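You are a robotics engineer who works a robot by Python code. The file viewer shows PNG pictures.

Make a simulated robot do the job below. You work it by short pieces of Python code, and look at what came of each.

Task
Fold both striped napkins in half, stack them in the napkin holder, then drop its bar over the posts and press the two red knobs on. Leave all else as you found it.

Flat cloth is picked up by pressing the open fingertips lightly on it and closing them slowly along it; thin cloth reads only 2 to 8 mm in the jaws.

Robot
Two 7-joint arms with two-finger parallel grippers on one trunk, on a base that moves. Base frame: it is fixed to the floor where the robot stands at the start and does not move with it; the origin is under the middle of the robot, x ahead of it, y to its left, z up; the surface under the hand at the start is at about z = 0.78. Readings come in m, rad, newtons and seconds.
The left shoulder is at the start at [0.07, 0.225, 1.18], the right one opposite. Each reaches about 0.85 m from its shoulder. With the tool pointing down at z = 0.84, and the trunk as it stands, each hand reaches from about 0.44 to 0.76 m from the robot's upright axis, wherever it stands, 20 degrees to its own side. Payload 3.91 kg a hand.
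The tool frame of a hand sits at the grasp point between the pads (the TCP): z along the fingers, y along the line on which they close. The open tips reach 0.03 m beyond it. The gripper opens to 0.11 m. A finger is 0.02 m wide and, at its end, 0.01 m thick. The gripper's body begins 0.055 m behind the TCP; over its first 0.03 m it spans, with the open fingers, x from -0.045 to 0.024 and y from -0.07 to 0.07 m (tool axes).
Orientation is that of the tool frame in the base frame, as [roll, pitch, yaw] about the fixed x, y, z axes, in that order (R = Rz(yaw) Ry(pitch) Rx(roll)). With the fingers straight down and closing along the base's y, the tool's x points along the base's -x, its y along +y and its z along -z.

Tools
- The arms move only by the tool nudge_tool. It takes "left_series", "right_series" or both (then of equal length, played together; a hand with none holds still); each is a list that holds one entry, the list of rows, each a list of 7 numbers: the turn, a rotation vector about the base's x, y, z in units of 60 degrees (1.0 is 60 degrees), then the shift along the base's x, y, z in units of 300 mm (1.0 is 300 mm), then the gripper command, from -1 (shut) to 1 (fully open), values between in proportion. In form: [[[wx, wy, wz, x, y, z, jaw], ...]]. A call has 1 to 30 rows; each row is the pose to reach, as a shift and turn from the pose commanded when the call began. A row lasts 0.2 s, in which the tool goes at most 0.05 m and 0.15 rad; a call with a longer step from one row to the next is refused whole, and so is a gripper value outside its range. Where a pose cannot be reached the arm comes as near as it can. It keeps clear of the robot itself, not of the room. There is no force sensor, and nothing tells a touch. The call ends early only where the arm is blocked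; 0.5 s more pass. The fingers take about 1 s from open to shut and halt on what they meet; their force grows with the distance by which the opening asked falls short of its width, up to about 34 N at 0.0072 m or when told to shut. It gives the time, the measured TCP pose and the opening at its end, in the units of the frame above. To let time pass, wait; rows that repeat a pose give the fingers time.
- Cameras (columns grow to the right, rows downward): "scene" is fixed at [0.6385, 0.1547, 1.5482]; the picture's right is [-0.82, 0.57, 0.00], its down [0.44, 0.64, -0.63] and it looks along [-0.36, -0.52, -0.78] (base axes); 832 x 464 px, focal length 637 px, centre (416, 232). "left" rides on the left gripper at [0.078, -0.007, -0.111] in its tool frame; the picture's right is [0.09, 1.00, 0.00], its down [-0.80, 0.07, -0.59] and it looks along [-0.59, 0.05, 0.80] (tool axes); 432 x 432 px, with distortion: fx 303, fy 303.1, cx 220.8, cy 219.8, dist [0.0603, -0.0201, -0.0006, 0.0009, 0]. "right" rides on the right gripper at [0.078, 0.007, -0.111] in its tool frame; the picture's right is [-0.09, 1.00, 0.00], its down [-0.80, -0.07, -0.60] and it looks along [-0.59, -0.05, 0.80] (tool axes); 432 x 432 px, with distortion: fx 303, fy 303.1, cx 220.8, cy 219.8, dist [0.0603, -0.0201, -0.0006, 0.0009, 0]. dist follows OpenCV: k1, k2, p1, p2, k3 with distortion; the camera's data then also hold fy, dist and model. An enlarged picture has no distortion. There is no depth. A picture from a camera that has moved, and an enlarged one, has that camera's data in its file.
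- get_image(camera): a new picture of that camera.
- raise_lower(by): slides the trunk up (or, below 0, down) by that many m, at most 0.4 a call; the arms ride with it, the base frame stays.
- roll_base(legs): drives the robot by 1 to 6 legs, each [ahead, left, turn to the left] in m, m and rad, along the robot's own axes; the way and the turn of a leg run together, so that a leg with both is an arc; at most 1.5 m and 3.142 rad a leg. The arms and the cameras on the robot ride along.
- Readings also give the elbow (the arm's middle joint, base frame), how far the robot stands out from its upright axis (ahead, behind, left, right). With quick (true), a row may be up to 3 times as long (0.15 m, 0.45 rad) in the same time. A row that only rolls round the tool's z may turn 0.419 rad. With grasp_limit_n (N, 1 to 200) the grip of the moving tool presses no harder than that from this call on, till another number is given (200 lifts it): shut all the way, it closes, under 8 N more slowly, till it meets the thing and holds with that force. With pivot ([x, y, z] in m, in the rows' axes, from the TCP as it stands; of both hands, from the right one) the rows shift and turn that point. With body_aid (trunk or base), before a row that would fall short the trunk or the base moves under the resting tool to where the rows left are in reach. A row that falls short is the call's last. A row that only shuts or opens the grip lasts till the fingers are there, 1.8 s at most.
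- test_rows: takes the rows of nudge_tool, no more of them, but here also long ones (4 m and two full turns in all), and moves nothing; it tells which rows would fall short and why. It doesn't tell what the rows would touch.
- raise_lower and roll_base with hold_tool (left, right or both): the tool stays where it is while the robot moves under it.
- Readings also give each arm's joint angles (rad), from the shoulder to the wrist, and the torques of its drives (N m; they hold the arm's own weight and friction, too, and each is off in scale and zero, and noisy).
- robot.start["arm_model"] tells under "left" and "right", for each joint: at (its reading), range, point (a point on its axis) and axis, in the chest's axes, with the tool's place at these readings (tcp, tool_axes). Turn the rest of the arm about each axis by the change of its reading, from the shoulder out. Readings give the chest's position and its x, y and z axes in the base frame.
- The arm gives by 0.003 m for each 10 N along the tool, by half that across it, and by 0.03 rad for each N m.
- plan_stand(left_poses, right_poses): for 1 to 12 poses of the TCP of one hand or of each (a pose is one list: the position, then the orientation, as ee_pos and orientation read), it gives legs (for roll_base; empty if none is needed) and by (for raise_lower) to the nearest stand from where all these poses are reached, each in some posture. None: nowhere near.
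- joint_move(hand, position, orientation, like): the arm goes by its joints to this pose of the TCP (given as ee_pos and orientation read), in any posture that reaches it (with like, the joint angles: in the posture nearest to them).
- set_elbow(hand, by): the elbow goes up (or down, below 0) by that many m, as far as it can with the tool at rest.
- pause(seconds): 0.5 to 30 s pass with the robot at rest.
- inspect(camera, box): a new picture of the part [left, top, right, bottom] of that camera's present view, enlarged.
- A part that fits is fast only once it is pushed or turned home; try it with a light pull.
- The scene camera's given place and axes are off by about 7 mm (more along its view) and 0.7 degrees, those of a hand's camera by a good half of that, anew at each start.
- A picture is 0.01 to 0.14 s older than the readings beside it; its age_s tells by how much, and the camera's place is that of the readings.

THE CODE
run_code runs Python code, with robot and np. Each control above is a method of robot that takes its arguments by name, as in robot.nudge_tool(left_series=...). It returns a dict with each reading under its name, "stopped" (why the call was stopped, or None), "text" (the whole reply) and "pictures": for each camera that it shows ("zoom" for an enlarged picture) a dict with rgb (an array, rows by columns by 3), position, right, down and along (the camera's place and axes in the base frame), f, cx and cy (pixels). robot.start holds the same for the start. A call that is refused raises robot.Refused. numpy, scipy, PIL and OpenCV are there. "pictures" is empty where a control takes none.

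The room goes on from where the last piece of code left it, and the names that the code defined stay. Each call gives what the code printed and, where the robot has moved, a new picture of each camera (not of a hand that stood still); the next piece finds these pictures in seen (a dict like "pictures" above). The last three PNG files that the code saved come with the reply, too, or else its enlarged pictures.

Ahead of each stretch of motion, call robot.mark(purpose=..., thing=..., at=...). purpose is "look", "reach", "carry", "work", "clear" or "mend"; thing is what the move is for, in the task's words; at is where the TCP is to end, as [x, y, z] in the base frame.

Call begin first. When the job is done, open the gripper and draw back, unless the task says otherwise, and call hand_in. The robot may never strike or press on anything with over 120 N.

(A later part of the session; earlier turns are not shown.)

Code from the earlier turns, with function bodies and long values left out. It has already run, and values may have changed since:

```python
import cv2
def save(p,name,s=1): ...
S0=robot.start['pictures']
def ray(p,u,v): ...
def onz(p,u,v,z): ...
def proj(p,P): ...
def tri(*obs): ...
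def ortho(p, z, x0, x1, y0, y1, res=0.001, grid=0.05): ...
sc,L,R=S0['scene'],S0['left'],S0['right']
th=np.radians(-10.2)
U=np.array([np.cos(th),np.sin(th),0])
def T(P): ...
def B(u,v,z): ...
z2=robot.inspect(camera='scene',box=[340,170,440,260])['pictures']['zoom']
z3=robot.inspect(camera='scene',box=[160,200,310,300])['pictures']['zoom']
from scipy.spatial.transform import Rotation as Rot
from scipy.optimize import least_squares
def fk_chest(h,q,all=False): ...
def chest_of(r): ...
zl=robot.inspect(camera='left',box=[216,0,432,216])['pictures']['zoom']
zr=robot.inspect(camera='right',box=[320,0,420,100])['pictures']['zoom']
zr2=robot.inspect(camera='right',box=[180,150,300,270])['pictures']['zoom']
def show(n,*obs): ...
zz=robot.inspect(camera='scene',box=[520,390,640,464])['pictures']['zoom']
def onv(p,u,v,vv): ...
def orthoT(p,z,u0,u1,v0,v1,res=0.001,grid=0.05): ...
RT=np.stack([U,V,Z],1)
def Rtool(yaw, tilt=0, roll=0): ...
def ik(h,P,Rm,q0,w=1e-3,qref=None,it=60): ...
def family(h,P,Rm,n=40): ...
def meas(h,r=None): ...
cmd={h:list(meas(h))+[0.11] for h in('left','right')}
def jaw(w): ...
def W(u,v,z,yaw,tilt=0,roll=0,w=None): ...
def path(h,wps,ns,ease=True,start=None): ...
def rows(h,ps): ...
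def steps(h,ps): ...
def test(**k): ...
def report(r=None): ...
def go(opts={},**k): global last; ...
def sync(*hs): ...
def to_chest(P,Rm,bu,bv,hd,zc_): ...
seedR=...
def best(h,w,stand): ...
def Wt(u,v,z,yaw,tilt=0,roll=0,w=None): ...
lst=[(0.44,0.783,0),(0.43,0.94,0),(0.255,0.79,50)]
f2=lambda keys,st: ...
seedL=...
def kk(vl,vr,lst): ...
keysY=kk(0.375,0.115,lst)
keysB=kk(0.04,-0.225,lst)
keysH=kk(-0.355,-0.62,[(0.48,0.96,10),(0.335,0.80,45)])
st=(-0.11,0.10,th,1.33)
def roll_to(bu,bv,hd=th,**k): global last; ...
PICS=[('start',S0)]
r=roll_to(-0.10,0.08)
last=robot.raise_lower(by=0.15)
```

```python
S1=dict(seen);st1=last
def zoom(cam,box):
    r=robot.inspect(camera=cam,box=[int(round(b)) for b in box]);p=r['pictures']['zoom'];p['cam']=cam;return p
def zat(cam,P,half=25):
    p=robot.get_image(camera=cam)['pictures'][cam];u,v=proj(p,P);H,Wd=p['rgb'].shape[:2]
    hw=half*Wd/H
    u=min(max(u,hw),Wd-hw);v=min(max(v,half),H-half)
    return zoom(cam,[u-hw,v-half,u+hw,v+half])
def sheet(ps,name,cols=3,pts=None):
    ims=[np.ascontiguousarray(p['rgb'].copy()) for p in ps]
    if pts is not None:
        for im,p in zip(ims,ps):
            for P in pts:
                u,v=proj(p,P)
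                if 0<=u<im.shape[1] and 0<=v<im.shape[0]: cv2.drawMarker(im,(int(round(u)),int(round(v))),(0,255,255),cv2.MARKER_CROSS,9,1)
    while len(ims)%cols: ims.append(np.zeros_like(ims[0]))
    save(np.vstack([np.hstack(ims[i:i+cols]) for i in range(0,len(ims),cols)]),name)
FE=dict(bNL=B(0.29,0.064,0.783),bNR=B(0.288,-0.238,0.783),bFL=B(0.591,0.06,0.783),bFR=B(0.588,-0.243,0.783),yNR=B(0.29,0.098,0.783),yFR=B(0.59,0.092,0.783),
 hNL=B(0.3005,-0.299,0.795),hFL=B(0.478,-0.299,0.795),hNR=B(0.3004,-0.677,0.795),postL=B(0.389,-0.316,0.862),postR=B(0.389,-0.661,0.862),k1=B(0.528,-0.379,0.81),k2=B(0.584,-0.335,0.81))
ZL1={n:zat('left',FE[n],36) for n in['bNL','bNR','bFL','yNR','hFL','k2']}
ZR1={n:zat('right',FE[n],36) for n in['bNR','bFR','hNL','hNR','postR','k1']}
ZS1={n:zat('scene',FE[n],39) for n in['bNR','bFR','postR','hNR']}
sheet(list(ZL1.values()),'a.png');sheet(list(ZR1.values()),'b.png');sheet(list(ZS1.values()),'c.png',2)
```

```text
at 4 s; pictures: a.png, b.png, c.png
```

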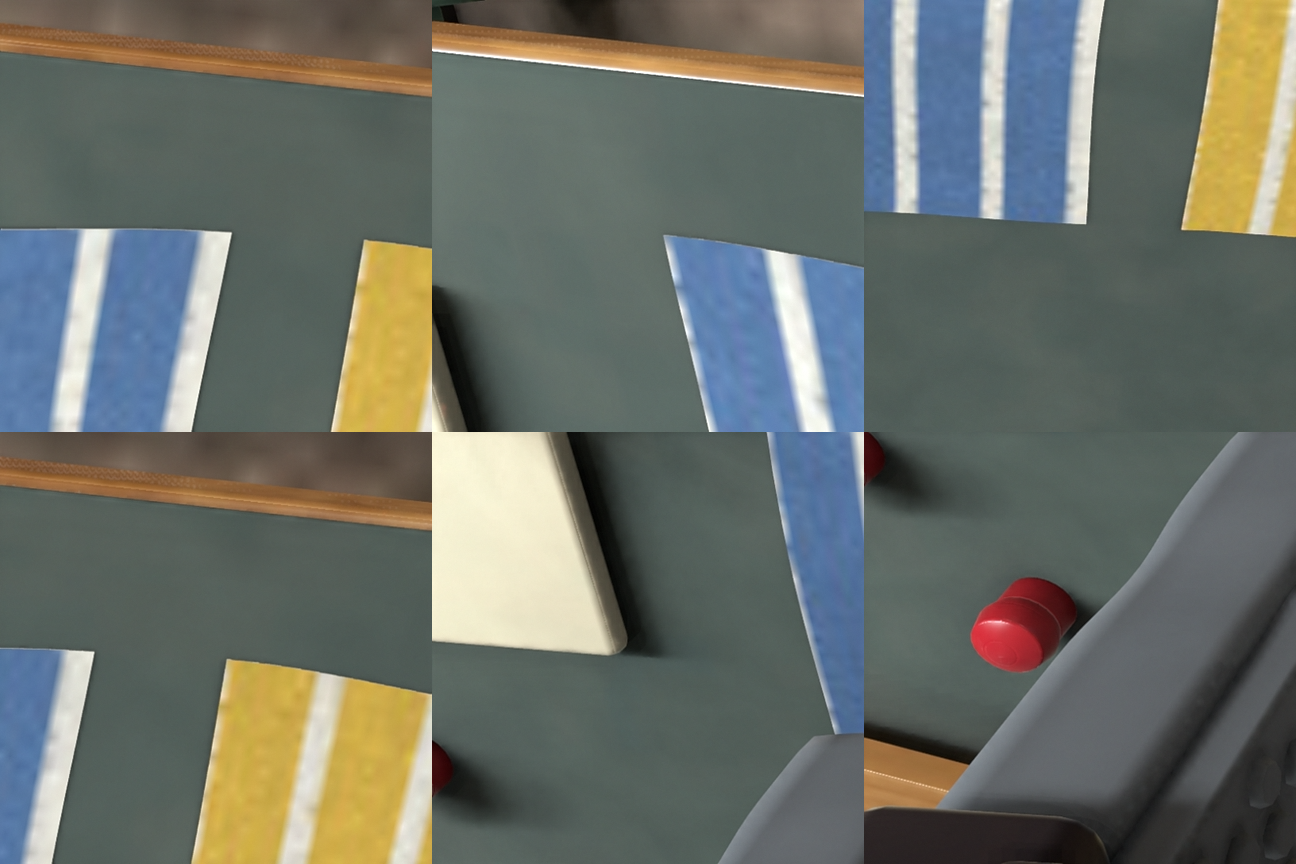

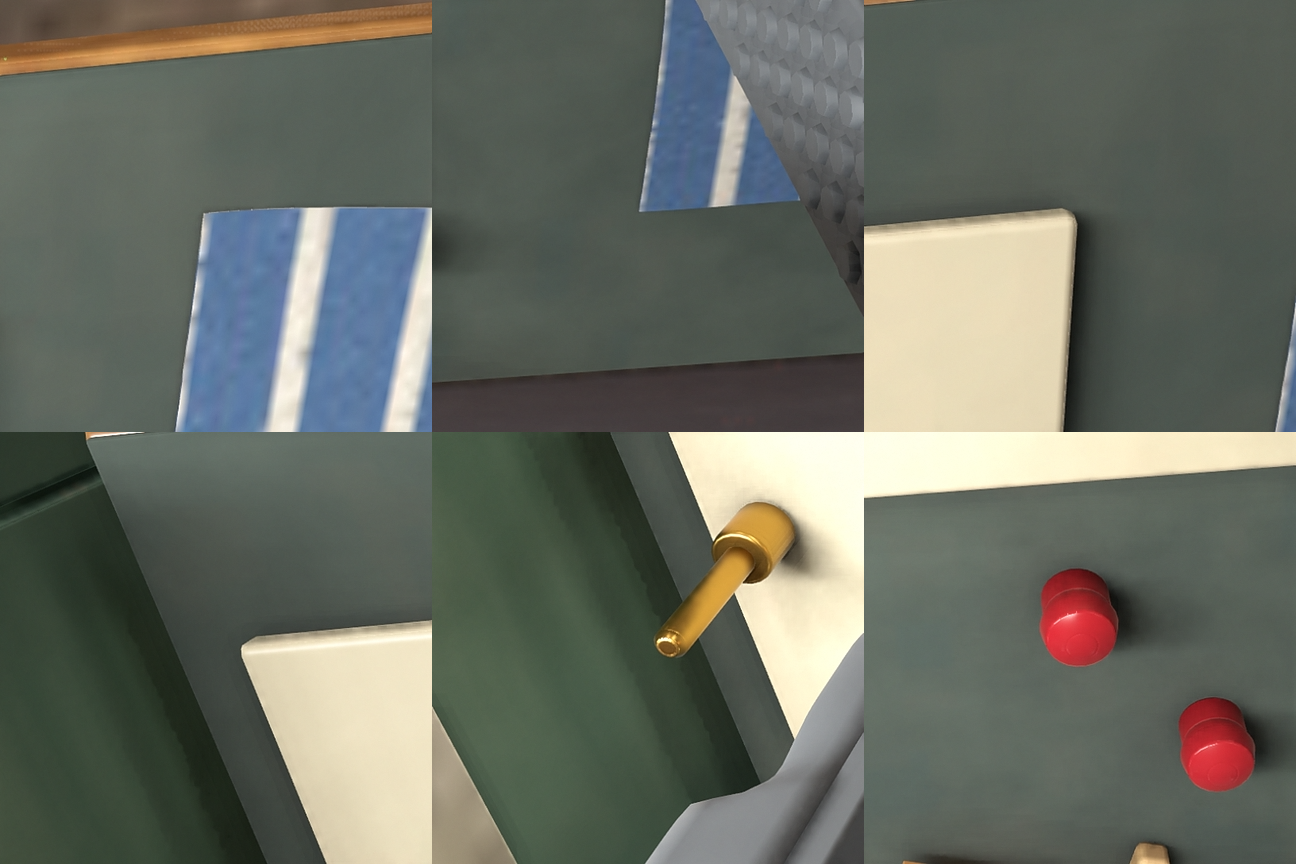

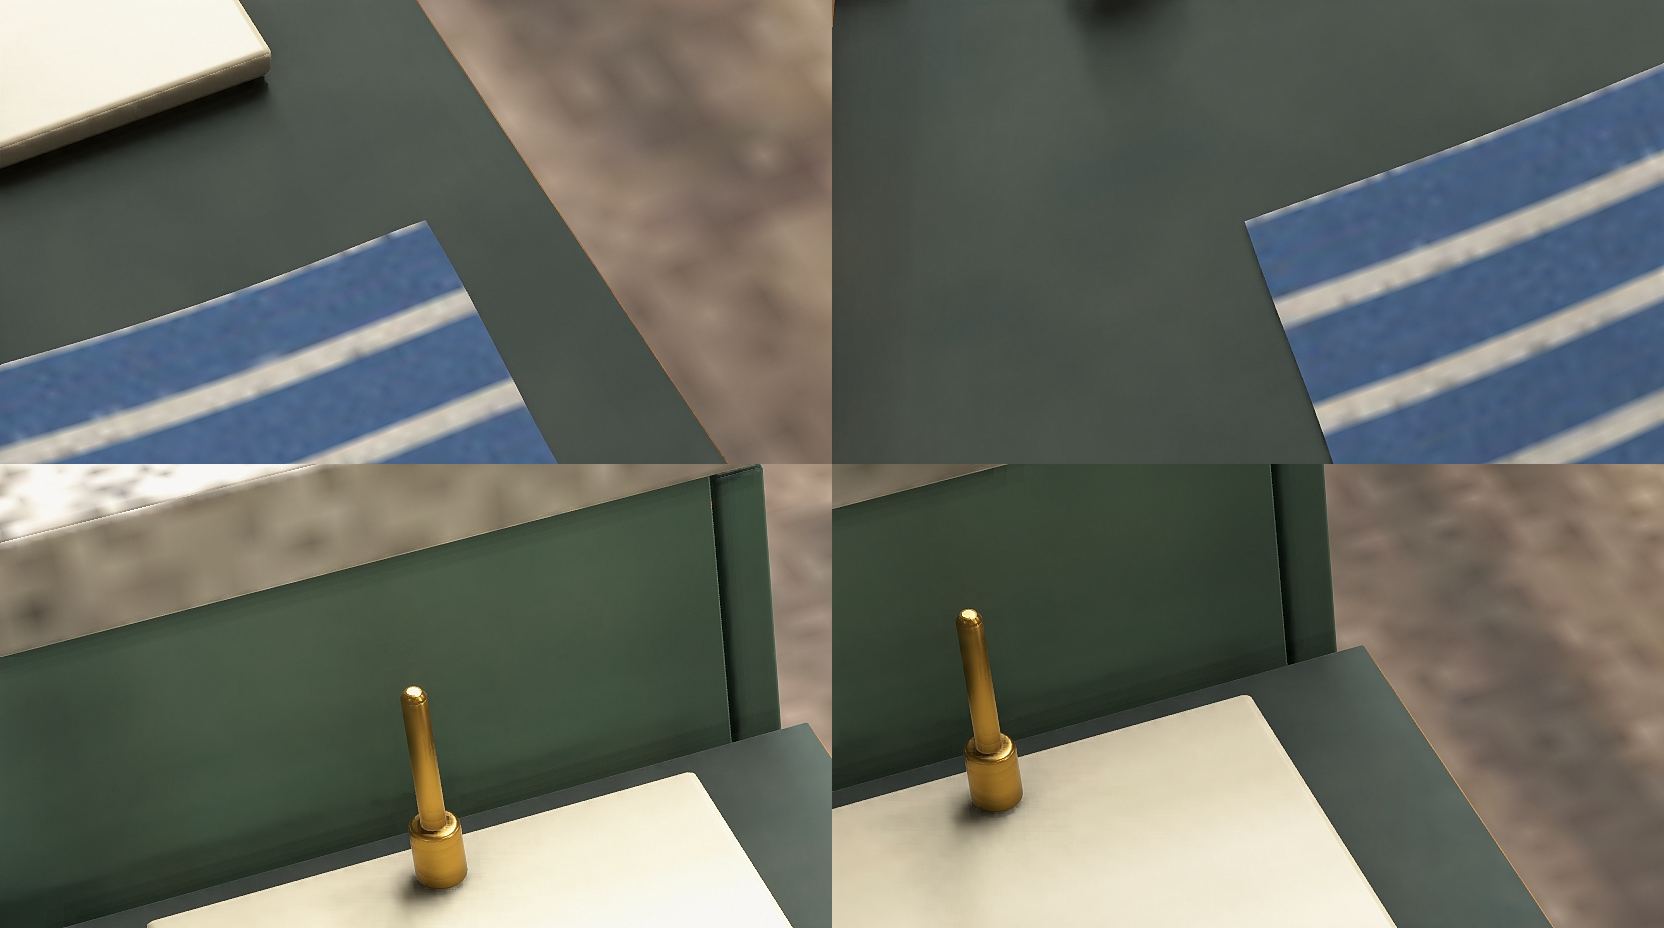

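```python
OBS=[]
def ob(n,p,u,v,cam,shot,s=1.0): OBS.append((n,{k:p[k] for k in p if k!='rgb'},u,v,cam,shot,s))
# start
ob('postL',z2,372,156,'scene','s');ob('postL',zr,261,214,'right','r0')
ob('k1',z3,629,112,'scene','s');ob('k1',zr2,270,109,'right','r0')
ob('k2',z3,497,271,'scene','s');ob('k2',zr2,370,258,'right','r0')
ob('holeR',z3,229,118,'scene','s');ob('holeR',zr2,82,373,'right','r0')
ob('barFR',z3,190,86,'scene','s');ob('barFR',zr2,31,386,'right','r0')
ob('barNR',z3,277,78,'scene','s');ob('barNR',zr2,54,335,'right','r0',2)
ob('bNL',zz,405,213,'scene','s');ob('bNL',zl,183,20,'left','l0')
ob('yNR',zz,511,362,'scene','s');ob('yNR',zl,250,41,'left','l0')
ob('bFL',L,435/2,494/2,'left','l0',0.7);ob('yFR',L,478/2,502/2,'left','l0',0.7)
# stand 1
ob('bNL',ZL1['bNL'],231,233,'left','l1');ob('yNR',ZL1['bNL'],364,240,'left','l1')
ob('bNR',ZL1['bNR'],664-432,235,'left','l1');ob('bFL',ZL1['bFL'],1086-864,224,'left','l1');ob('yFR',ZL1['bFL'],1182-864,230,'left','l1')
ob('k2',ZL1['k2'],1003-864,647-432,'left','l1',2)
ob('bNR',ZR1['bNR'],203,213,'right','r1');ob('bFR',ZR1['bFR'],639-432,212,'right','r1')
ob('postR',ZR1['postR'],667-432,645-432,'right','r1');ob('k1',ZR1['k1'],1079-864,644-432,'right','r1',1.5);ob('k2',ZR1['k1'],1219-864,771-432,'right','r1',1.5)
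ob('bNR',ZS1['bNR'],426,221,'scene','s');ob('bFR',ZS1['bFR'],1245-832,221,'scene','s');ob('postR',ZS1['postR'],414,691-464,'scene','s')
ob('tNR',ZS1['hNR'],1364-832,645-464,'scene','s');ob('tNR',ZR1['hNR'],87,439-432,'right','r1',2)
CAL={c:np.zeros(6) for c in('scene','left','right')}
def fix(p,cam,d=None,sh=None):
    d=CAL[cam] if d is None else d
    M=np.stack([p['right'],p['down'],p['along']],1).astype(float)
    u_,s_,vt=np.linalg.svd(M);M=u_@vt
    if sh is not None: d=d+sh
    q=dict(p);q['position']=np.array(p['position'])+M@d[:3];M=M@Rot.from_rotvec(d[3:]).as_matrix()
    q['right'],q['down'],q['along']=M.T;return q
PTS={};SH={}
def ba(verbose=True,flat=('bNL','bNR','bFL','bFR','yNR','yFR','yNL','yFL'),extra=None):
    names=sorted({o[0] for o in OBS if sum(1 for x in OBS if x[0]==o[0])>1});obs=[o for o in OBS if o[0] in names]
    shots=sorted({o[5] for o in obs if o[4]!='scene'});cams=['scene','left','right']
    X0=[PTS[n] if n in PTS else tri(*[(o[1],o[2],o[3]) for o in obs if o[0]==n])[0] for n in names]
    x0=np.r_[np.concatenate([CAL[c] for c in cams]),np.zeros(6*len(shots)),np.ravel(X0)]
    def un(x): return dict(zip(cams,x[:18].reshape(3,6))),dict(zip(shots,x[18:18+6*len(shots)].reshape(-1,6))),dict(zip(names,x[18+6*len(shots):].reshape(-1,3)))
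    def res(x):
        c,s,X=un(x);r=[];cache={}
        for n,p,u,v,cam,shot,sg in obs:
            r+=list((proj(fix(p,cam,c[cam],s.get(shot)),X[n])-[u,v])/sg)
        r+=list(c['scene']/[.005,.005,.008,.009,.009,.009])
        for h in cams[1:]: r+=list(c[h]/[.003,.003,.004,.005,.005,.005])
        for k in shots: r+=list(s[k]/[.0004,.0004,.0004,.001,.001,.001])
        fl=[X[n][2] for n in flat if n in X];r+=[(z-np.mean(fl))/0.0005 for z in fl]
        if extra: r+=list(extra(c,X))
        return np.array(r)
    sol=least_squares(res,x0,x_scale=1e-3,loss='soft_l1',f_scale=2);c,s,X=un(sol.x);CAL.update(c);PTS.update(X);SH.update(s)
    cov=np.linalg.inv(sol.jac.T@sol.jac);cs,_,sd=un(np.sqrt(np.diag(cov)))
    if verbose:
        for k in cams:print(k,c[k],'sd',cs[k])
        for n in names:print(n,T(X[n]),'sd',sd[n])
        rr=sol.fun[:2*len(obs)].reshape(-1,2);print('rms',rr.std().round(2),[(o[0],o[5],r.round(1)) for o,r in zip(obs,rr) if np.abs(r).max()>2.5])
ba()
ZR1['postL']=zat('right',FE['postL'],36);ZR1['cnt']=zoom('right',[0,130,144,274])
ZL1['yL']=zoom('left',[310,70,432,192]);ZL1['yF']=zoom('left',[290,160,432,302])
sheet([ZR1['postL'],ZR1['cnt'],ZL1['yL'],ZL1['yF']],'a.png',2)
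save(orthoT(fix(S1['left'],'left'),PTS['bNL'][2],0.22,0.66,-0.3,0.45,0.0005),'b.png')
```

```text
scene [-0.0032  0.0071  0.0085  0.0024  0.0028  0.0024] sd [0.0035 0.0039 0.0029 0.0035 0.0038 0.0027]
left [-0.0008 -0.0027 -0.0036  0.0005 -0.0075 -0.002 ] sd [0.0024 0.0024 0.0028 0.0031 0.0035 0.0035]
right [-0.0005  0.0029 -0.0013  0.0053  0.0029  0.001 ] sd [0.0025 0.0026 0.0029 0.0031 0.0033 0.0034]
bFL [0.5918 0.057  0.7804] sd [0.0028 0.0022 0.0033]
bFR [ 0.5884 -0.2434  0.7805] sd [0.0026 0.0024 0.0033]
bNL [0.2902 0.0634 0.7804] sd [0.0023 0.0021 0.0033]
bNR [ 0.287  -0.2376  0.7801] sd [0.0025 0.0023 0.0033]
barFR [ 0.6553 -0.4484  0.8054] sd [0.0029 0.0029 0.0033]
barNR [ 0.6289 -0.4404  0.805 ] sd [0.0029 0.0029 0.0034]
holeR [ 0.6468 -0.4295  0.8055] sd [0.0029 0.0028 0.0033]
k1 [ 0.5292 -0.377   0.8064] sd [0.0027 0.0025 0.0033]
k2 [ 0.5852 -0.333   0.8053] sd [0.0027 0.0025 0.0033]
postL [ 0.3902 -0.3137  0.8585] sd [0.0025 0.0023 0.0031]
postR [ 0.3888 -0.656   0.8596] sd [0.0031 0.0033 0.0034]
tNR [ 0.2529 -0.6942  0.7804] sd [0.0032 0.0039 0.004 ]
yFR [0.5914 0.0907 0.7804] sd [0.0029 0.0022 0.0033]
yNR [0.2889 0.0968 0.7807] sd [0.0023 0.0021 0.0033]
rms 0.39 []
at 4 s; pictures: a.png, b.png
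```

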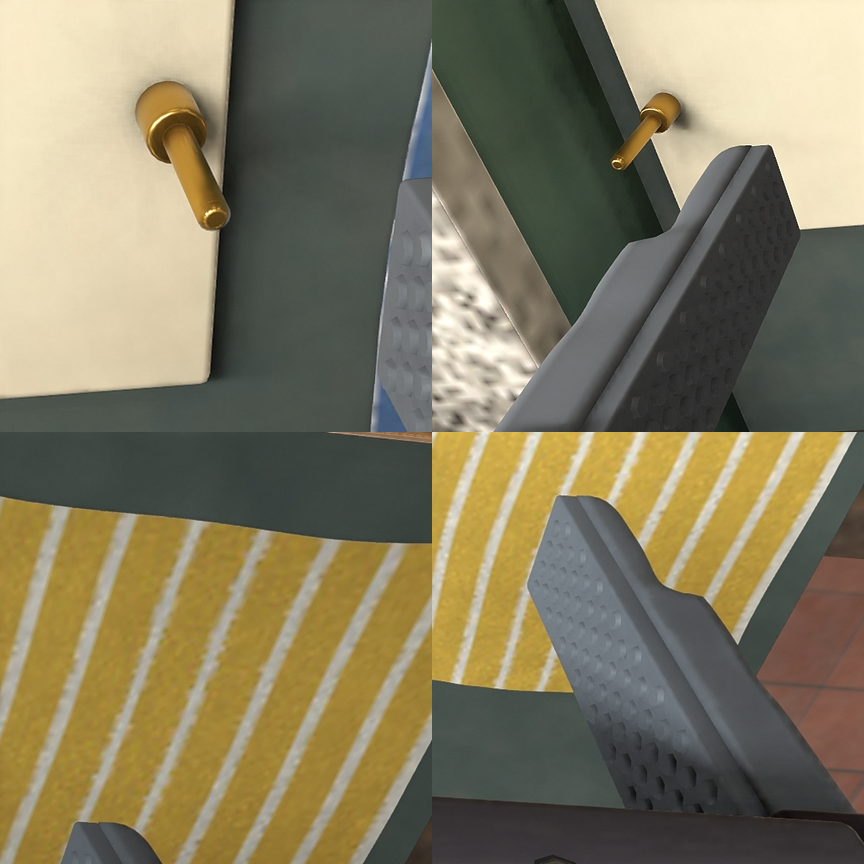

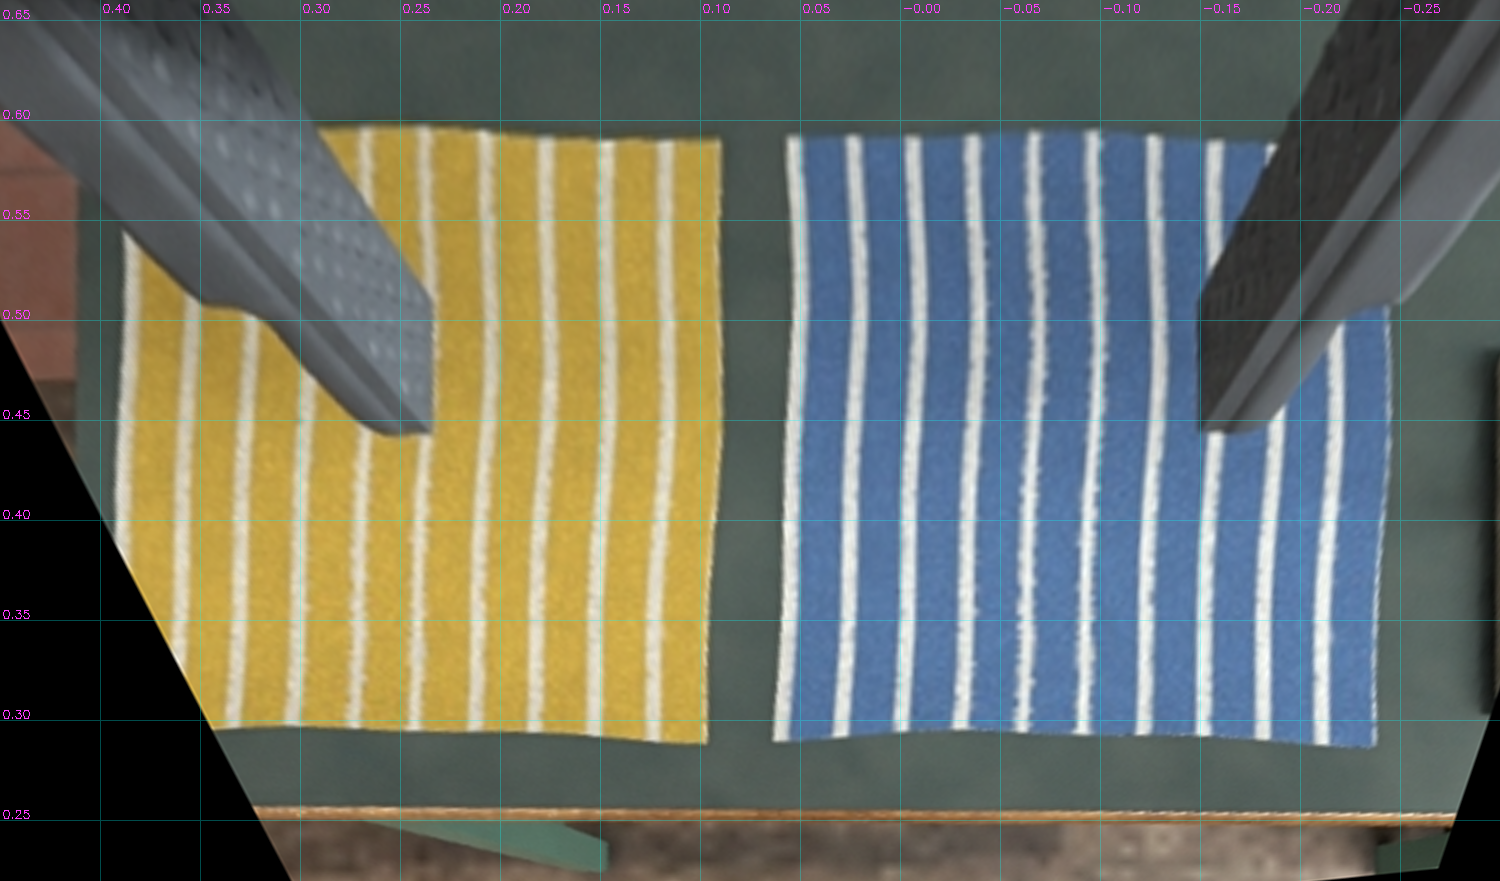

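```python
def line_plane(p,a,b):
    o,d1=ray(p,*a);_,d2=ray(p,*b);n=np.cross(d1,d2);return n/np.linalg.norm(n),o
def edge(pl1,pl2,u):
    A=np.array([pl1[0],pl2[0],U]);return T(np.linalg.solve(A,[pl1[0]@pl1[1],pl2[0]@pl2[1],u]))
pc=fix(ZR1['cnt'],'right');ps=fix(ZS1['postR'],'scene')
print('counter top edge',edge(line_plane(pc,(0,186),(110,368)),line_plane(ps,(0,79),(315,0)),0.45))
print('counter bottom edge',edge(line_plane(pc,(0,68),(138,325)),line_plane(ps,(0,193),(758,0)),0.45))
def eul(Rm): return [float(x) for x in Rot.from_matrix(Rm).as_euler('xyz')]
def ikw(h,w,seed):
    c,C=chest_of(last);return ik(h,C.T@(w[0]-c),C.T@w[1],seed)
def jpath(h,q1,n=8):
    c,C=chest_of(last);q0=np.array(last[h+'_joint angles'])
    for s in np.linspace(0,1,n+1):
        p,r,pts,ax=fk_chest(h,q0+s*(q1-q0),True);print('  ',T(c+C@p).round(3),'z-axis',T(C@r[:,2]).round(2),'elbow',T(c+C@pts[3]).round(2),'wrist',T(c+C@pts[5]).round(2))
wL=W(0.444,0.370,0.93,-90);wR=W(0.441,0.113,0.93,-90)
qL,e,_=ikw('left',wL,[0.45,0.25,-0.3,1.35,-0.7,-1.5,-0.8]);print(qL,e);jpath('left',qL)
qR,e,_=ikw('right',wR,[0.5,-0.2,-0.5,1.2,0.2,-1.7,1.9]);print(qR,e);jpath('right',qR)
```

```text
counter top edge [ 0.45   -0.7179  0.8998]
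counter bottom edge [ 0.45   -0.7218  0.8604]
[ 0.4555 -0.0521  0.4217  1.3455 -0.9124 -1.8559 -1.0419] 7.345380198456743e-06
   [0.268 0.026 1.162] z-axis [-0. -0. -1.] elbow [0.25 0.31 1.45] wrist [0.27 0.03 1.35]
   [ 0.278 -0.068  1.203] z-axis [ 0.09 -0.36 -0.93] elbow [0.26 0.31 1.4 ] wrist [0.26 0.   1.38]
   [ 0.31  -0.125  1.272] z-axis [ 0.2  -0.64 -0.74] elbow [0.27 0.31 1.35] wrist [ 0.27 -0.    1.41]
   [ 0.376 -0.127  1.338] z-axis [ 0.37 -0.77 -0.52] elbow [0.27 0.3  1.3 ] wrist [0.31 0.02 1.44]
   [ 0.467 -0.072  1.364] z-axis [ 0.59 -0.71 -0.39] elbow [0.26 0.3  1.24] wrist [0.36 0.06 1.44]
   [0.553 0.03  1.323] z-axis [ 0.74 -0.51 -0.44] elbow [0.24 0.3  1.19] wrist [0.41 0.13 1.41]
   [0.593 0.155 1.216] z-axis [ 0.72 -0.25 -0.64] elbow [0.21 0.3  1.14] wrist [0.46 0.2  1.34]
   [0.558 0.276 1.071] z-axis [ 0.46 -0.06 -0.89] elbow [0.17 0.3  1.1 ] wrist [0.47 0.29 1.24]
   [0.444 0.37  0.93 ] z-axis [ 0. -0. -1.] elbow [0.12 0.3  1.07] wrist [0.44 0.37 1.12]
[ 0.5116 -0.2568 -0.4804  1.1477  0.2053 -1.7171  1.9066] 5.396437627667079e-06
   [ 0.261 -0.411  1.148] z-axis [ 0.  0. -1.] elbow [-0.03 -0.42  1.45] wrist [ 0.26 -0.41  1.34]
   [ 0.344 -0.406  1.094] z-axis [ 0.29  0.05 -0.96] elbow [-0.02 -0.44  1.37] wrist [ 0.29 -0.42  1.28]
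   [ 0.421 -0.39   1.052] z-axis [ 0.52  0.06 -0.85] elbow [-0.   -0.44  1.29] wrist [ 0.32 -0.4   1.21]
   [ 0.483 -0.363  1.013] z-axis [ 0.66 -0.01 -0.75] elbow [ 0.02 -0.42  1.21] wrist [ 0.36 -0.36  1.16]
   [ 0.524 -0.319  0.972] z-axis [ 0.69 -0.11 -0.71] elbow [ 0.05 -0.37  1.15] wrist [ 0.39 -0.3   1.11]
   [ 0.543 -0.249  0.932] z-axis [ 0.63 -0.18 -0.76] elbow [ 0.08 -0.3   1.1 ] wrist [ 0.42 -0.22  1.08]
   [ 0.537 -0.15   0.903] z-axis [ 0.48 -0.19 -0.86] elbow [ 0.1  -0.23  1.07] wrist [ 0.45 -0.11  1.07]
   [ 0.503 -0.024  0.898] z-axis [ 0.26 -0.12 -0.96] elbow [ 0.12 -0.14  1.07] wrist [ 0.45 -0.    1.08]
   [0.441 0.113 0.93 ] z-axis [ 0. -0. -1.] elbow [ 0.13 -0.06  1.09] wrist [0.44 0.11 1.12]
at 4 s; pictures: none, as the robot has not moved
```

```python
def spin_path(h,w,ang,n):
    p0,R0,w0=cmd[h];out=[]
    Rres=Rot.from_matrix(w[1]@(Rot.from_euler('z',ang).as_matrix()@R0).T).as_rotvec()
    for i in range(1,n+1):
        t=i/n;s=3*t*t-2*t**3
        out.append((p0+s*(w[0]-p0),Rot.from_rotvec(s*Rres).as_matrix()@Rot.from_euler('z',s*ang).as_matrix()@R0,w0+s*(w[2]-w0)))
    return out
wL=W(0.444,0.370,0.93,-90,w=0.06)
pl=spin_path('left',wL,np.radians(270),22)
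test(left=pl);
```

```text
left 22 (np.float64(0.0306), 0.32)
left hand would fall short: row 14 (row 14: joint 3, 7 at its end (1 is at the shoulder); short by 0.017 m and 3.386 rad; another posture of the arm reaches the last pose; with body_aid the robot looks for a place from which the rows are in reach)
at 4 s; pictures: scene
```

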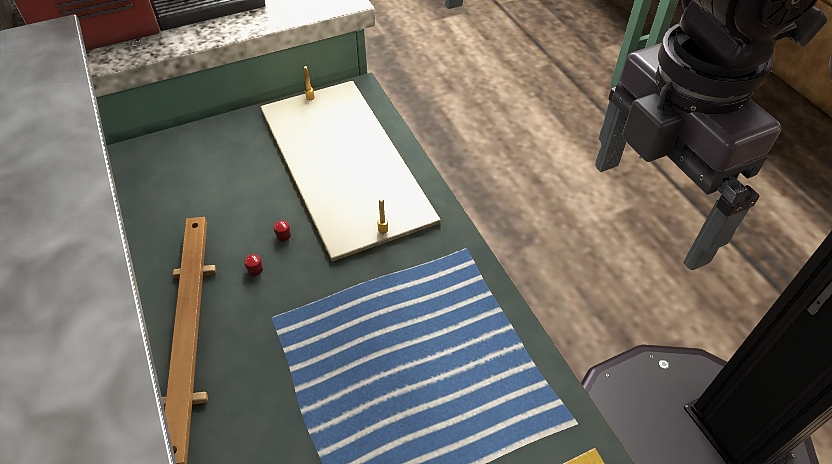

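```python
def rows(h,ps):
    p0,R0,_=cmd[h];out=[];prev=np.zeros(3)
    for p,Rm,w in ps:
        rv=Rot.from_matrix(Rm@R0.T).as_rotvec();a=np.linalg.norm(rv)
        if a>1e-6:
            alt=rv*(a-2*np.pi)/a
            if np.linalg.norm(alt-prev)<np.linalg.norm(rv-prev): rv=alt
        prev=rv
        out.append([float(x) for x in np.r_[rv/(np.pi/3),(p-p0)/0.3,jaw(w)]])
    return out
print(np.round(rows('left',pl)[-1],3))
test(left=pl);
```

```text
[ 0.011  0.001  4.5    0.771  1.034 -0.767  0.091]
left 22 (np.float64(0.0306), 0.32)
every row is in reach
at 4 s; pictures: scene
```

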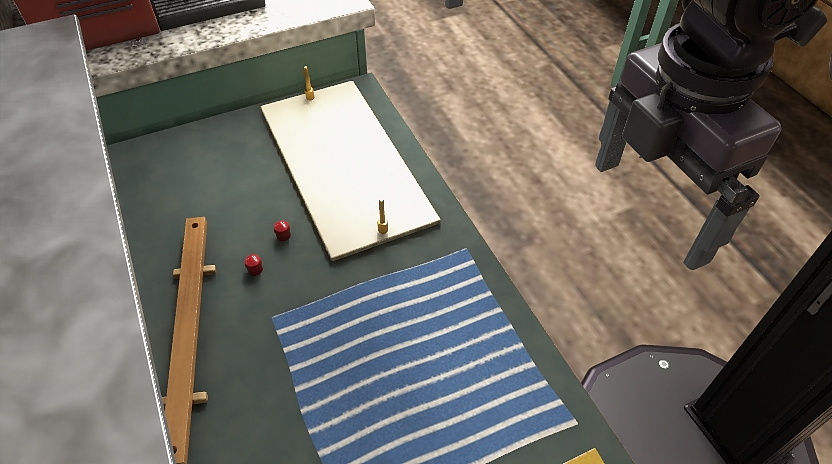

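```python
wR=W(0.441,0.113,0.93,-90,w=0.06)
pr=spin_path('right',wR,np.radians(-90),22)
test(left=pl,right=pr);
```

```text
left 22 (np.float64(0.0306), 0.32)
right 22 (np.float64(0.0405), 0.107)
right hand would fall short: row 10, 11, 12, 13, 14, 15, 16, 17, 18, 19, 20, 21, 22 (row 10: joint 1, 7 at its end (1 is at the shoulder); short by 0.032 m and 0.087 rad; the last pose is in reach with the trunk moved by -0.35 m; with body_aid the robot looks for a place from which the rows are in reach)
at 4 s; pictures: scene
```

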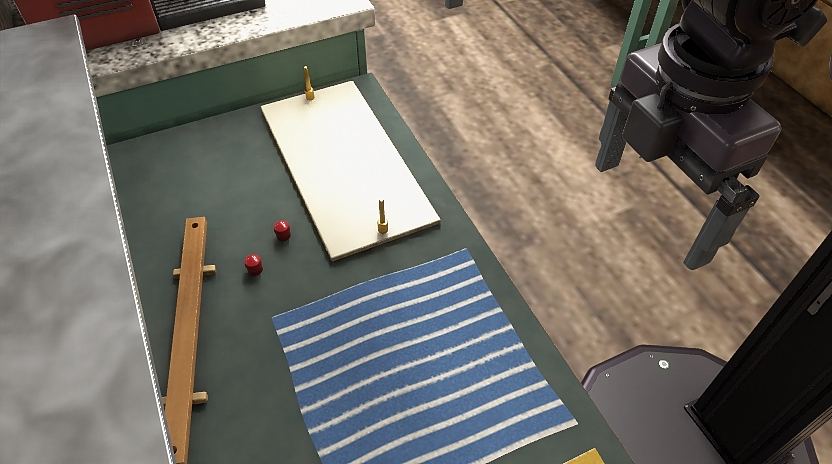

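```python
def mark(p,t,w): robot.mark(purpose=p,thing=t,at=[float(x) for x in (w[0] if isinstance(w,(tuple,list)) else w)])
mark('reach','yellow striped napkin',wL)
go(dict(quick=True),left=pl)
mark('reach','yellow striped napkin',wR)
last=robot.joint_move(hand='right',position=[float(x) for x in wR[0]],orientation=eul(wR[1]),like=[float(x) for x in qR])
cmd['right'][0]=wR[0];cmd['right'][1]=wR[1];report()
```

```text
t 10.3 stopped None chest [-0.0959  0.0808  1.3319] base [-0.0831, 0.0987, -0.176]
left T [0.4427 0.3719 0.9314] err mm [-1.3  1.9  1.4] rot err [-0.004 -0.001  0.   ] open 0.0603 
   q [1.466, 0.742, -1.864, 1.292, -1.196, 0.026, 0.567] elbow [0.2  0.49 1.3 ] 
   tau [16.11, 0.76, 7.01, -0.04, 0.02, -0.09, -0.04]
right T [ 0.2637 -0.4122  1.1465] err mm [-0.4  0.9  0.6] rot err [-0.003  0.001 -0.003] open 0.1098 
   q [0.141, 1.998, -0.232, 1.871, -1.365, 0.382, 1.831] elbow [-0.03 -0.42  1.45] 
   tau [6.97, 13.32, 7.58, -2.65, 0.01, 0.02, 0.11]
Traceback (most recent call last):
  File "code20", line 6, in <module>
    last=robot.joint_move(hand='right',position=[float(x) for x in wR[0]],orientation=eul(wR[1]),like=[float(x) for x in qR])
Refused: it found no way there; nothing moved
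at 10 s; pictures: scene, left
```

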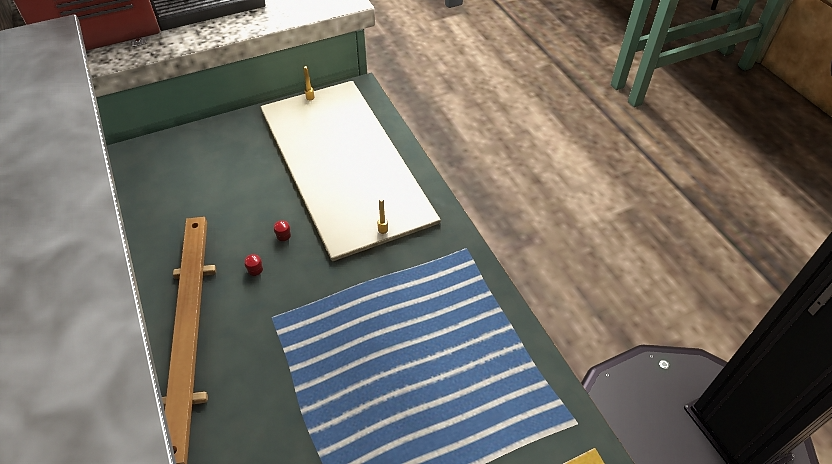

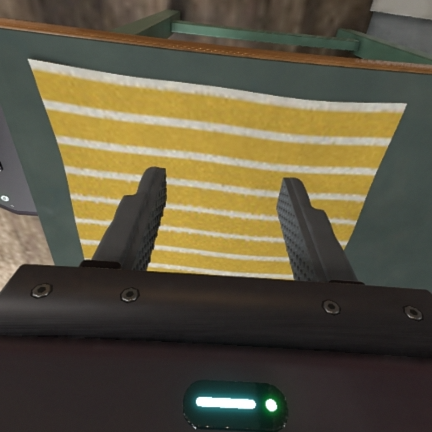

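```python
def jdev(h,q1):
    c,C=chest_of(last);q0=np.array(last[h+'_joint angles']);P=np.array([c+C@fk_chest(h,q0+s*(q1-q0))[0] for s in np.linspace(0,1,21)])
    a,b=P[0],P[-1];t=np.clip((P-a)@(b-a)/((b-a)@(b-a)),0,1)
    return np.linalg.norm(P-(a+t[:,None]*(b-a)),axis=1).max().round(3),P[:,2].min().round(3)
for u,v,z in[(0.44,0.113,0.93),(0.46,0.0,0.94),(0.46,-0.1,0.95),(0.48,-0.15,0.96),(0.48,-0.22,0.97)]:
  for seed in([0.5,-0.2,-0.5,1.2,0.2,-1.7,1.9],[0.5,0.1,-0.7,1.3,-0.3,-1.5,2.5]):
    q,e,_=ikw('right',W(u,v,z,-90),seed);print(u,v,z,q.round(2),round(e,4),jdev('right',q))
print(T(onz(sc,636,103,0)),T(onz(sc,618,86,0)),T(onz(sc,745,68,0)),T(onz(sc,830,125,0)),T(onz(sc,453,6,0)))
```

```text
0.44 0.113 0.93 [ 0.51 -0.25 -0.48  1.15  0.2  -1.72  1.9 ] 0.0 (np.float64(0.244), np.float64(0.897))
0.44 0.113 0.93 [ 0.51 -0.27 -0.33  1.13 -0.39 -1.72  2.38] 0.0 (np.float64(0.222), np.float64(0.892))
0.46 0.0 0.94 [ 0.46 -0.12 -0.29  1.31  0.14 -1.78  1.75] 0.0 (np.float64(0.216), np.float64(0.931))
0.46 0.0 0.94 [ 0.47 -0.17 -0.1   1.28 -0.49 -1.79  2.22] 0.0 (np.float64(0.191), np.float64(0.928))
0.46 -0.1 0.95 [ 0.41 -0.02 -0.11  1.42  0.1  -1.83  1.58] 0.0 (np.float64(0.203), np.float64(0.95))
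0.46 -0.1 0.95 [ 0.44 -0.11  0.12  1.38 -0.57 -1.85  2.06] 0.0 (np.float64(0.177), np.float64(0.95))
0.48 -0.15 0.96 [ 0.48  0.02 -0.01  1.35  0.07 -1.83  1.5 ] 0.0 (np.float64(0.212), np.float64(0.96))
0.48 -0.15 0.96 [ 0.52 -0.06  0.22  1.3  -0.6  -1.85  1.99] 0.0 (np.float64(0.186), np.float64(0.96))
0.48 -0.22 0.97 [ 0.51  0.08  0.12  1.34  0.05 -1.85  1.38] 0.0 (np.float64(0.221), np.float64(0.97))
0.48 -0.22 0.97 [ 0.56  0.    0.35  1.28 -0.64 -1.87  1.89] 0.0 (np.float64(0.195), np.float64(0.97))
[-0.9352 -1.1035  0.    ] [-0.9344 -1.2151  0.    ] [-1.4596 -1.0985  0.    ] [-1.4991 -0.709   0.    ] [-0.6086 -1.9793  0.    ]
at 10 s; pictures: none, as the robot has not moved
```

```python
wM=W(0.42,-0.08,0.935,-90)
qM,e,_=ikw('right',wM,[0.35,0.0,-0.1,1.5,-0.5,-1.8,2.1]);print(qM.round(2),e,jdev('right',qM));jpath('right',qM)
mark('reach','yellow striped napkin',wR)
last=robot.joint_move(hand='right',position=[float(x) for x in wM[0]],orientation=eul(wM[1]),like=[float(x) for x in qM])
cmd['right'][0]=wM[0];cmd['right'][1]=wM[1];report()
pr=path('right',[wR],[7]);test(right=pr);
```

```text
[ 0.29 -0.13  0.04  1.53 -0.49 -1.85  2.04] 8.357101144899505e-08 (np.float64(0.165), np.float64(0.934))
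   [ 0.26  -0.41   1.148] z-axis [ 0.  0. -1.] elbow [-0.03 -0.42  1.45] wrist [ 0.26 -0.41  1.34]
   [ 0.329 -0.398  1.104] z-axis [ 0.24  0.02 -0.97] elbow [-0.02 -0.44  1.38] wrist [ 0.28 -0.4   1.29]
   [ 0.394 -0.377  1.074] z-axis [ 0.45  0.01 -0.89] elbow [-0.   -0.44  1.3 ] wrist [ 0.31 -0.38  1.24]
   [ 0.445 -0.354  1.052] z-axis [ 0.59 -0.03 -0.81] elbow [ 0.01 -0.42  1.23] wrist [ 0.33 -0.35  1.2 ]
   [ 0.479 -0.33   1.029] z-axis [ 0.65 -0.11 -0.75] elbow [ 0.03 -0.38  1.16] wrist [ 0.36 -0.31  1.17]
   [ 0.493 -0.297  1.001] z-axis [ 0.61 -0.19 -0.77] elbow [ 0.04 -0.33  1.11] wrist [ 0.38 -0.26  1.15]
   [ 0.486 -0.247  0.968] z-axis [ 0.48 -0.21 -0.85] elbow [ 0.06 -0.26  1.07] wrist [ 0.4  -0.21  1.13]
   [ 0.461 -0.174  0.941] z-axis [ 0.27 -0.14 -0.95] elbow [ 0.07 -0.18  1.05] wrist [ 0.41 -0.15  1.12]
   [ 0.42  -0.08   0.935] z-axis [-0.  0. -1.] elbow [ 0.07 -0.1   1.05] wrist [ 0.42 -0.08  1.13]
t 15.5 stopped None chest [-0.0957  0.0836  1.3286] base [-0.0831, 0.0987, -0.176]
left T [0.4421 0.3728 0.9305] err mm [-1.9  2.8  0.5] rot err [-0.008  0.001  0.   ] open 0.0603 
   q [1.492, 0.74, -1.901, 1.306, -1.182, 0.045, 0.583] elbow [0.2  0.49 1.3 ] 
   tau [15.78, -0.07, 6.78, -0.6, -0.02, 0.0, -0.01]
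right T [ 0.4208 -0.08    0.9347] err mm [ 0.8 -0.  -0.3] rot err [-0.001  0.004  0.003] open 0.1098 
   q [0.283, -0.122, 0.024, 1.56, -0.44, -1.868, 2.002] elbow [ 0.07 -0.11  1.05] 
   tau [11.49, -2.2, -0.98, 8.38, -0.12, 0.0, 0.0]
right 7 (np.float64(0.0413), 0.0)
right hand would fall short: row 6, 7 (row 6: the arm would meet the robot's body; short by 0.027 m and 0.0 rad; the last pose is in reach with the trunk moved by -0.05 m; with body_aid the robot looks for a place from which the rows are in reach)
at 15 s; pictures: scene, right
```

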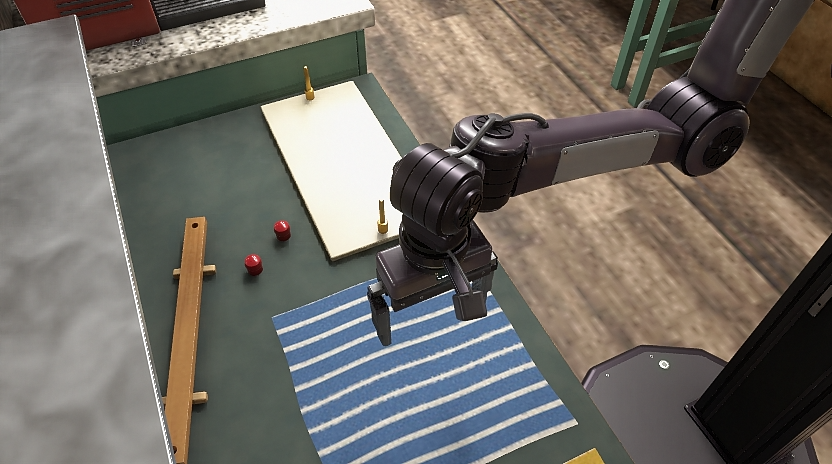

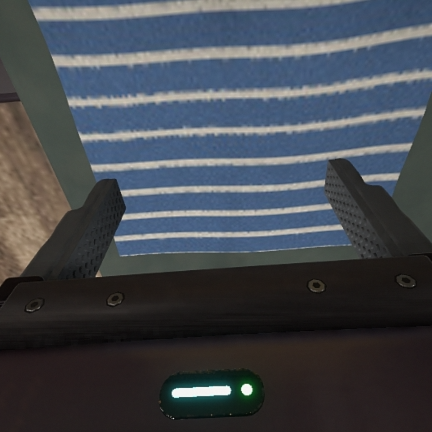

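```python
def testq(**k):
    r=robot.test_rows(**{h+'_series':[rows(h,k[h])] for h in k});return r['text'].split('\n')[0:3]
def seq(v,du=0,dv=0,dz=0):
    return [Wt(0.441-du,v-dv,0.90-dz,-90,w=.06),Wt(0.441-du,v-dv,0.779-dz,-90),Wt(0.42-du,v-dv,0.94-dz,-90),Wt(0.36-du,v-dv,0.89-dz,-90,15),Wt(0.255-du,v-dv,0.785-dz,-90,45),Wt(0.22-du,v-dv,0.83-dz,-90,45),Wt(0.3-du,v-dv-0.1,0.9-dz,-90,20)]
for du,dv in[(0,0.05),(0,0.09),(0,0.13),(-0.03,0.09)]:
    print(du,dv,testq(left=path('left',seq(0.372,du,dv),[3]*7),right=path('right',seq(0.113,du,dv),[3]*7)))
print('blue')
for du,dv in[(0,0),(0,-0.08),(0,-0.14)]:
    print(du,dv,testq(left=path('left',seq(0.035,du,dv),[3]*7),right=path('right',seq(-0.222,du,dv),[3]*7)))
```

```text
0 0.05 ["right hand would fall short: row 4, 5, 6, 7, 8 (row 4: the arm would meet the robot's body; short by 0.033 m and 0.0 rad; another posture of the arm reaches the last pose; with body_aid the robot looks for a place from which the rows are in reach)"]
0 0.09 ['every row is in reach']
0 0.13 ['every row is in reach']
-0.03 0.09 ['every row is in reach']
blue
0 0 ["left hand would fall short: row 6, 21 (row 6: the arm would meet the robot's body; short by 0.021 m and 0.0 rad; the last pose is in reach with the trunk moved by 0.1 m; with body_aid the robot looks for a place from which the rows are in reach)"]
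0 -0.08 ["left hand would fall short: row 21 (row 21: the arm would meet the robot's body; short by 0.015 m and 0.052 rad; another posture of the arm reaches the last pose; with body_aid the robot looks for a place from which the rows are in reach)", 'right hand would fall short: row 21 (row 21: joint 5, 7 at its end (1 is at the shoulder); short by 0.006 m and 0.017 rad; another posture of the arm reaches the last pose; with body_aid the robot looks for a place from which the rows are in reach)']
0 -0.14 ["right hand would fall short: row 21 (row 21: the arm would meet the robot's body; short by 0.009 m and 0.035 rad; another posture of the arm reaches the last pose; with body_aid the robot looks for a place from which the rows are in reach)"]
at 15 s; pictures: scene
```

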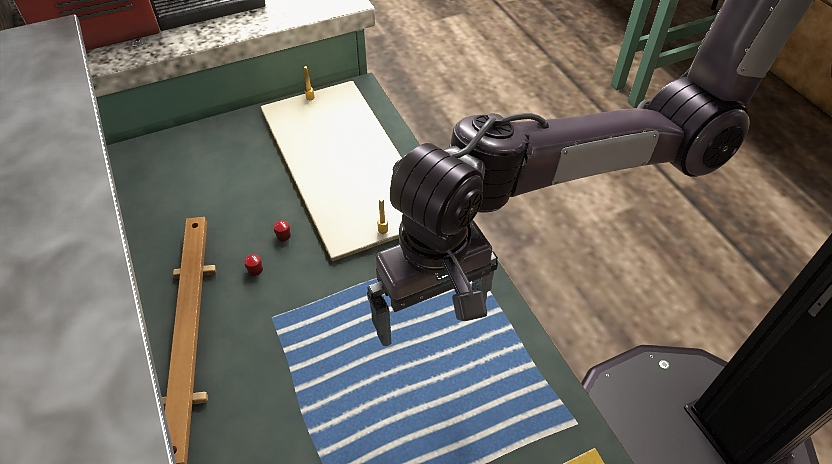

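```python
ZL2={'yNL':zoom('left',[0,24,72,96]),'yFL':zoom('left',[360,68,432,140])}
ZR2={'bNR':zoom('right',[84,216,156,288]),'tips':zoom('right',[84,140,156,212])}
sheet([ZL2['yNL'],ZL2['yFL'],ZR2['bNR'],ZR2['tips']],'a.png',2)
S2r=robot.get_image(camera='right')['pictures']['right'];S2l=robot.get_image(camera='left')['pictures']['left'];st2=last
ZS2=zoom('scene',[340,240,520,350]);save(ZS2,'b.png')
```

```text
at 15 s; pictures: a.png, b.png
```

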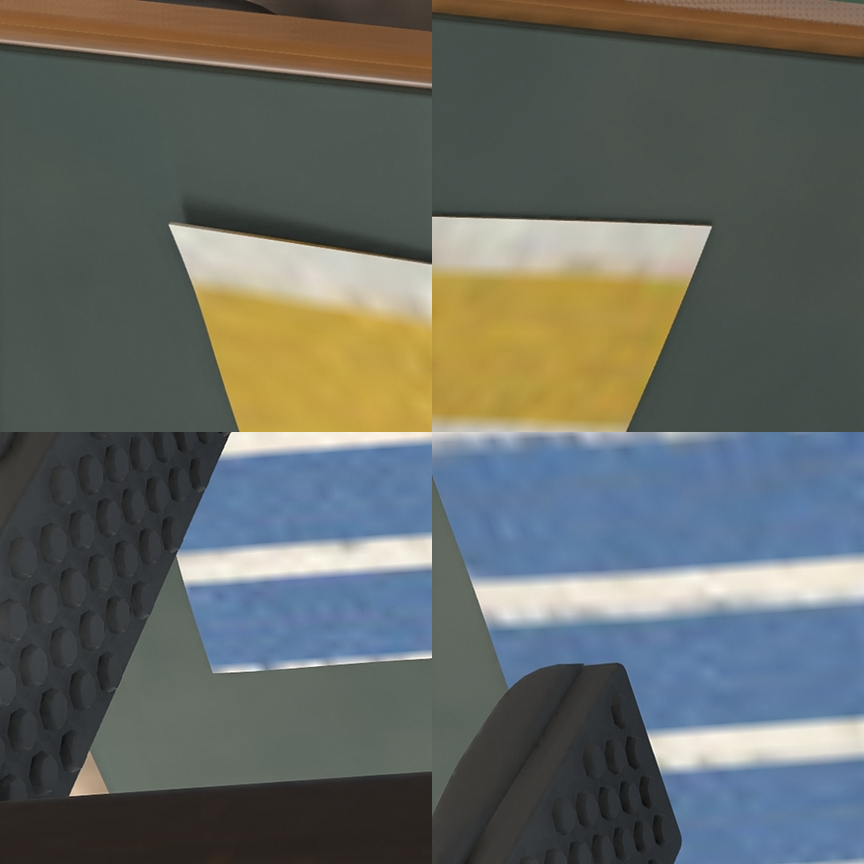

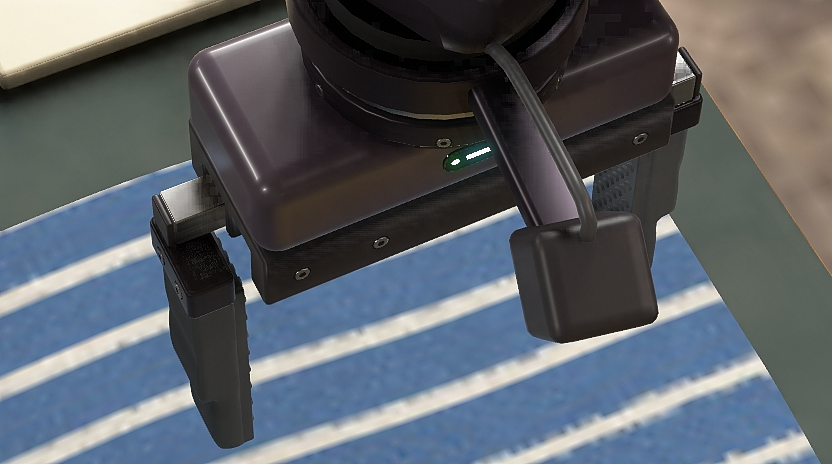

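```python
ob('bNR',ZR2['bNR'],213,673-432,'right','r2');ob('yNL',ZL2['yNL'],168,222,'left','l2');ob('yFL',ZL2['yFL'],712-432,226,'left','l2')
def toolpt(h,x,y,z,r=None):
    p,Rm=meas(h,r);return p+Rm@np.array([x,y,z])
TZ=[]
for h in('left','right'):
    w=last[h+'_opening']
    for s in(-1,1): TZ.append(zat(h,toolpt(h,0,s*w/2,0.03),36))
pts=[toolpt(h,x,s*last[h+'_opening']/2,0.03) for h in('left','right') for s in(-1,1) for x in(-0.01,0.01)]
for p in TZ: p['rgb']=np.clip(255*(p['rgb']/255.)**0.6,0,255).astype(np.uint8)
sheet([fix(p,p['cam']) for p in TZ],'a.png',2,pts)
```

```text
at 15 s; pictures: a.png
```

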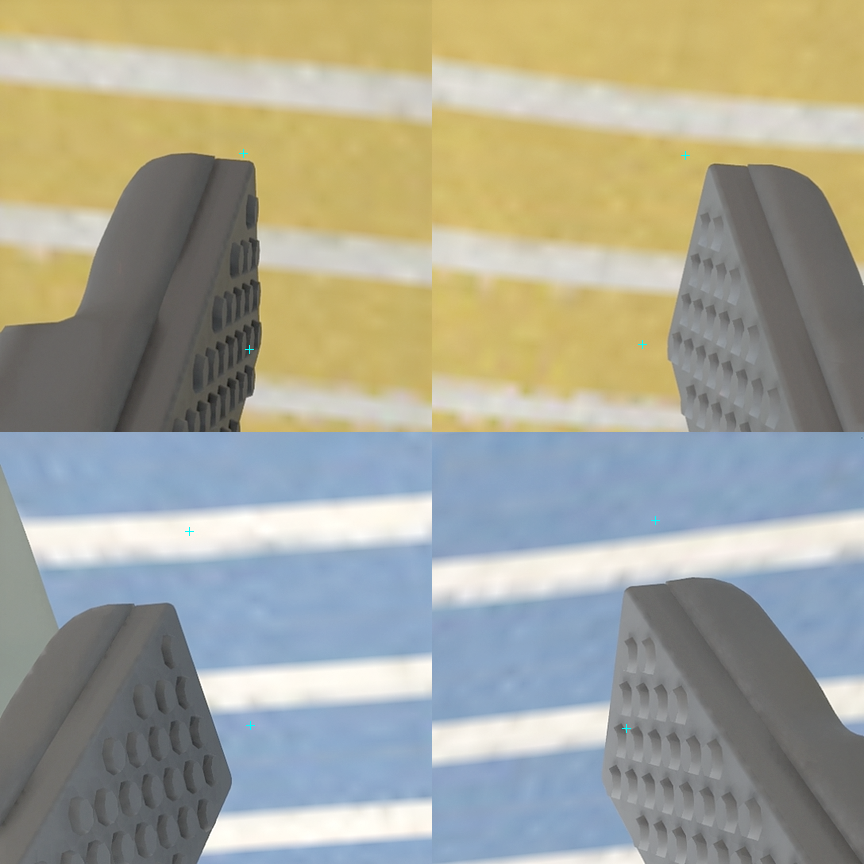

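```python
TOB=[]
def tob(h,p,sx,sy,u,v,sg,r): TOB.append((h,{k:p[k] for k in p if k!='rgb'},toolpt(h,sx*0.009,sy*r[h+'_opening']/2,0.0295,r),u,v,sg))
tob('left',TZ[0],1,-1,254,160,6,last);tob('left',TZ[0],-1,-1,260,335,10,last);tob('left',TZ[1],1,1,278,164,6,last);tob('left',TZ[1],-1,1,236,343,8,last)
tob('right',TZ[2],1,-1,174,171,6,last);tob('right',TZ[2],-1,-1,233,350,8,last);tob('right',TZ[3],1,1,193,155,6,last);tob('right',TZ[3],-1,1,171,348,8,last)
tob('left',L,1,-1,117,163.5,1.2,robot.start);tob('left',L,1,1,330,181,1.2,robot.start)
def ex(c,X):
    r=[]
    for h,p,P,u,v,sg in TOB: r+=list((proj(fix(p,h,c[h]),P)-[u,v])/sg)
    return r
ba(extra=ex);print(np.round(ex(CAL,PTS),1))
for n,p,u,v in[('yNL',ZL2['yNL'],168,222),('yFL',ZL2['yFL'],280,226)]: print(n,T(onz(fix(p,'left'),u,v,PTS['bNL'][2])))
```

```text
scene [-0.0058  0.0056  0.0127  0.002   0.0088  0.0066] sd [0.0029 0.0031 0.0015 0.0032 0.0031 0.002 ]
left [-0.0014 -0.0024 -0.003   0.0035 -0.0094  0.0031] sd [0.0006 0.0005 0.0011 0.0027 0.0025 0.0025]
right [ 0.002  -0.0024 -0.0024  0.0025 -0.0017  0.0061] sd [0.0006 0.0005 0.0008 0.0026 0.0021 0.0028]
bFL [0.5894 0.0546 0.7815] sd [0.0015 0.001  0.0013]
bFR [ 0.5845 -0.2443  0.7816] sd [0.0007 0.0007 0.0013]
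bNL [0.2896 0.0628 0.7815] sd [0.0009 0.0008 0.0012]
bNR [ 0.2845 -0.2369  0.7812] sd [0.0007 0.0008 0.0011]
barFR [ 0.6495 -0.4485  0.8061] sd [0.0009 0.0008 0.0014]
barNR [ 0.6233 -0.4405  0.8058] sd [0.0009 0.001  0.0015]
holeR [ 0.6412 -0.4297  0.8062] sd [0.0009 0.0008 0.0014]
k1 [ 0.5246 -0.3768  0.8072] sd [0.0007 0.0006 0.0012]
k2 [ 0.5806 -0.3335  0.806 ] sd [0.0008 0.0006 0.0013]
postL [ 0.3868 -0.3133  0.859 ] sd [0.0006 0.0006 0.001 ]
postR [ 0.383  -0.6537  0.8599] sd [0.001  0.0011 0.0015]
tNR [ 0.2475 -0.6905  0.7815] sd [0.0012 0.0017 0.0022]
yFR [0.5892 0.0882 0.7815] sd [0.0016 0.001  0.0013]
yNR [0.2885 0.096  0.7817] sd [0.0009 0.0009 0.0012]
rms 0.46 []
[-0.6  1.3 -0.4  1.1 -2.7  0.4 -1.5 -0.7  0.   0.1 -0.2 -1.1  0.6  0.3
  0.4 -1.   5.9 -0.   4.3 -1.3]
yNL [0.2917 0.3999 0.7815]
yFL [0.5914 0.3917 0.7815]
at 15 s; pictures: none, as the robot has not moved
```

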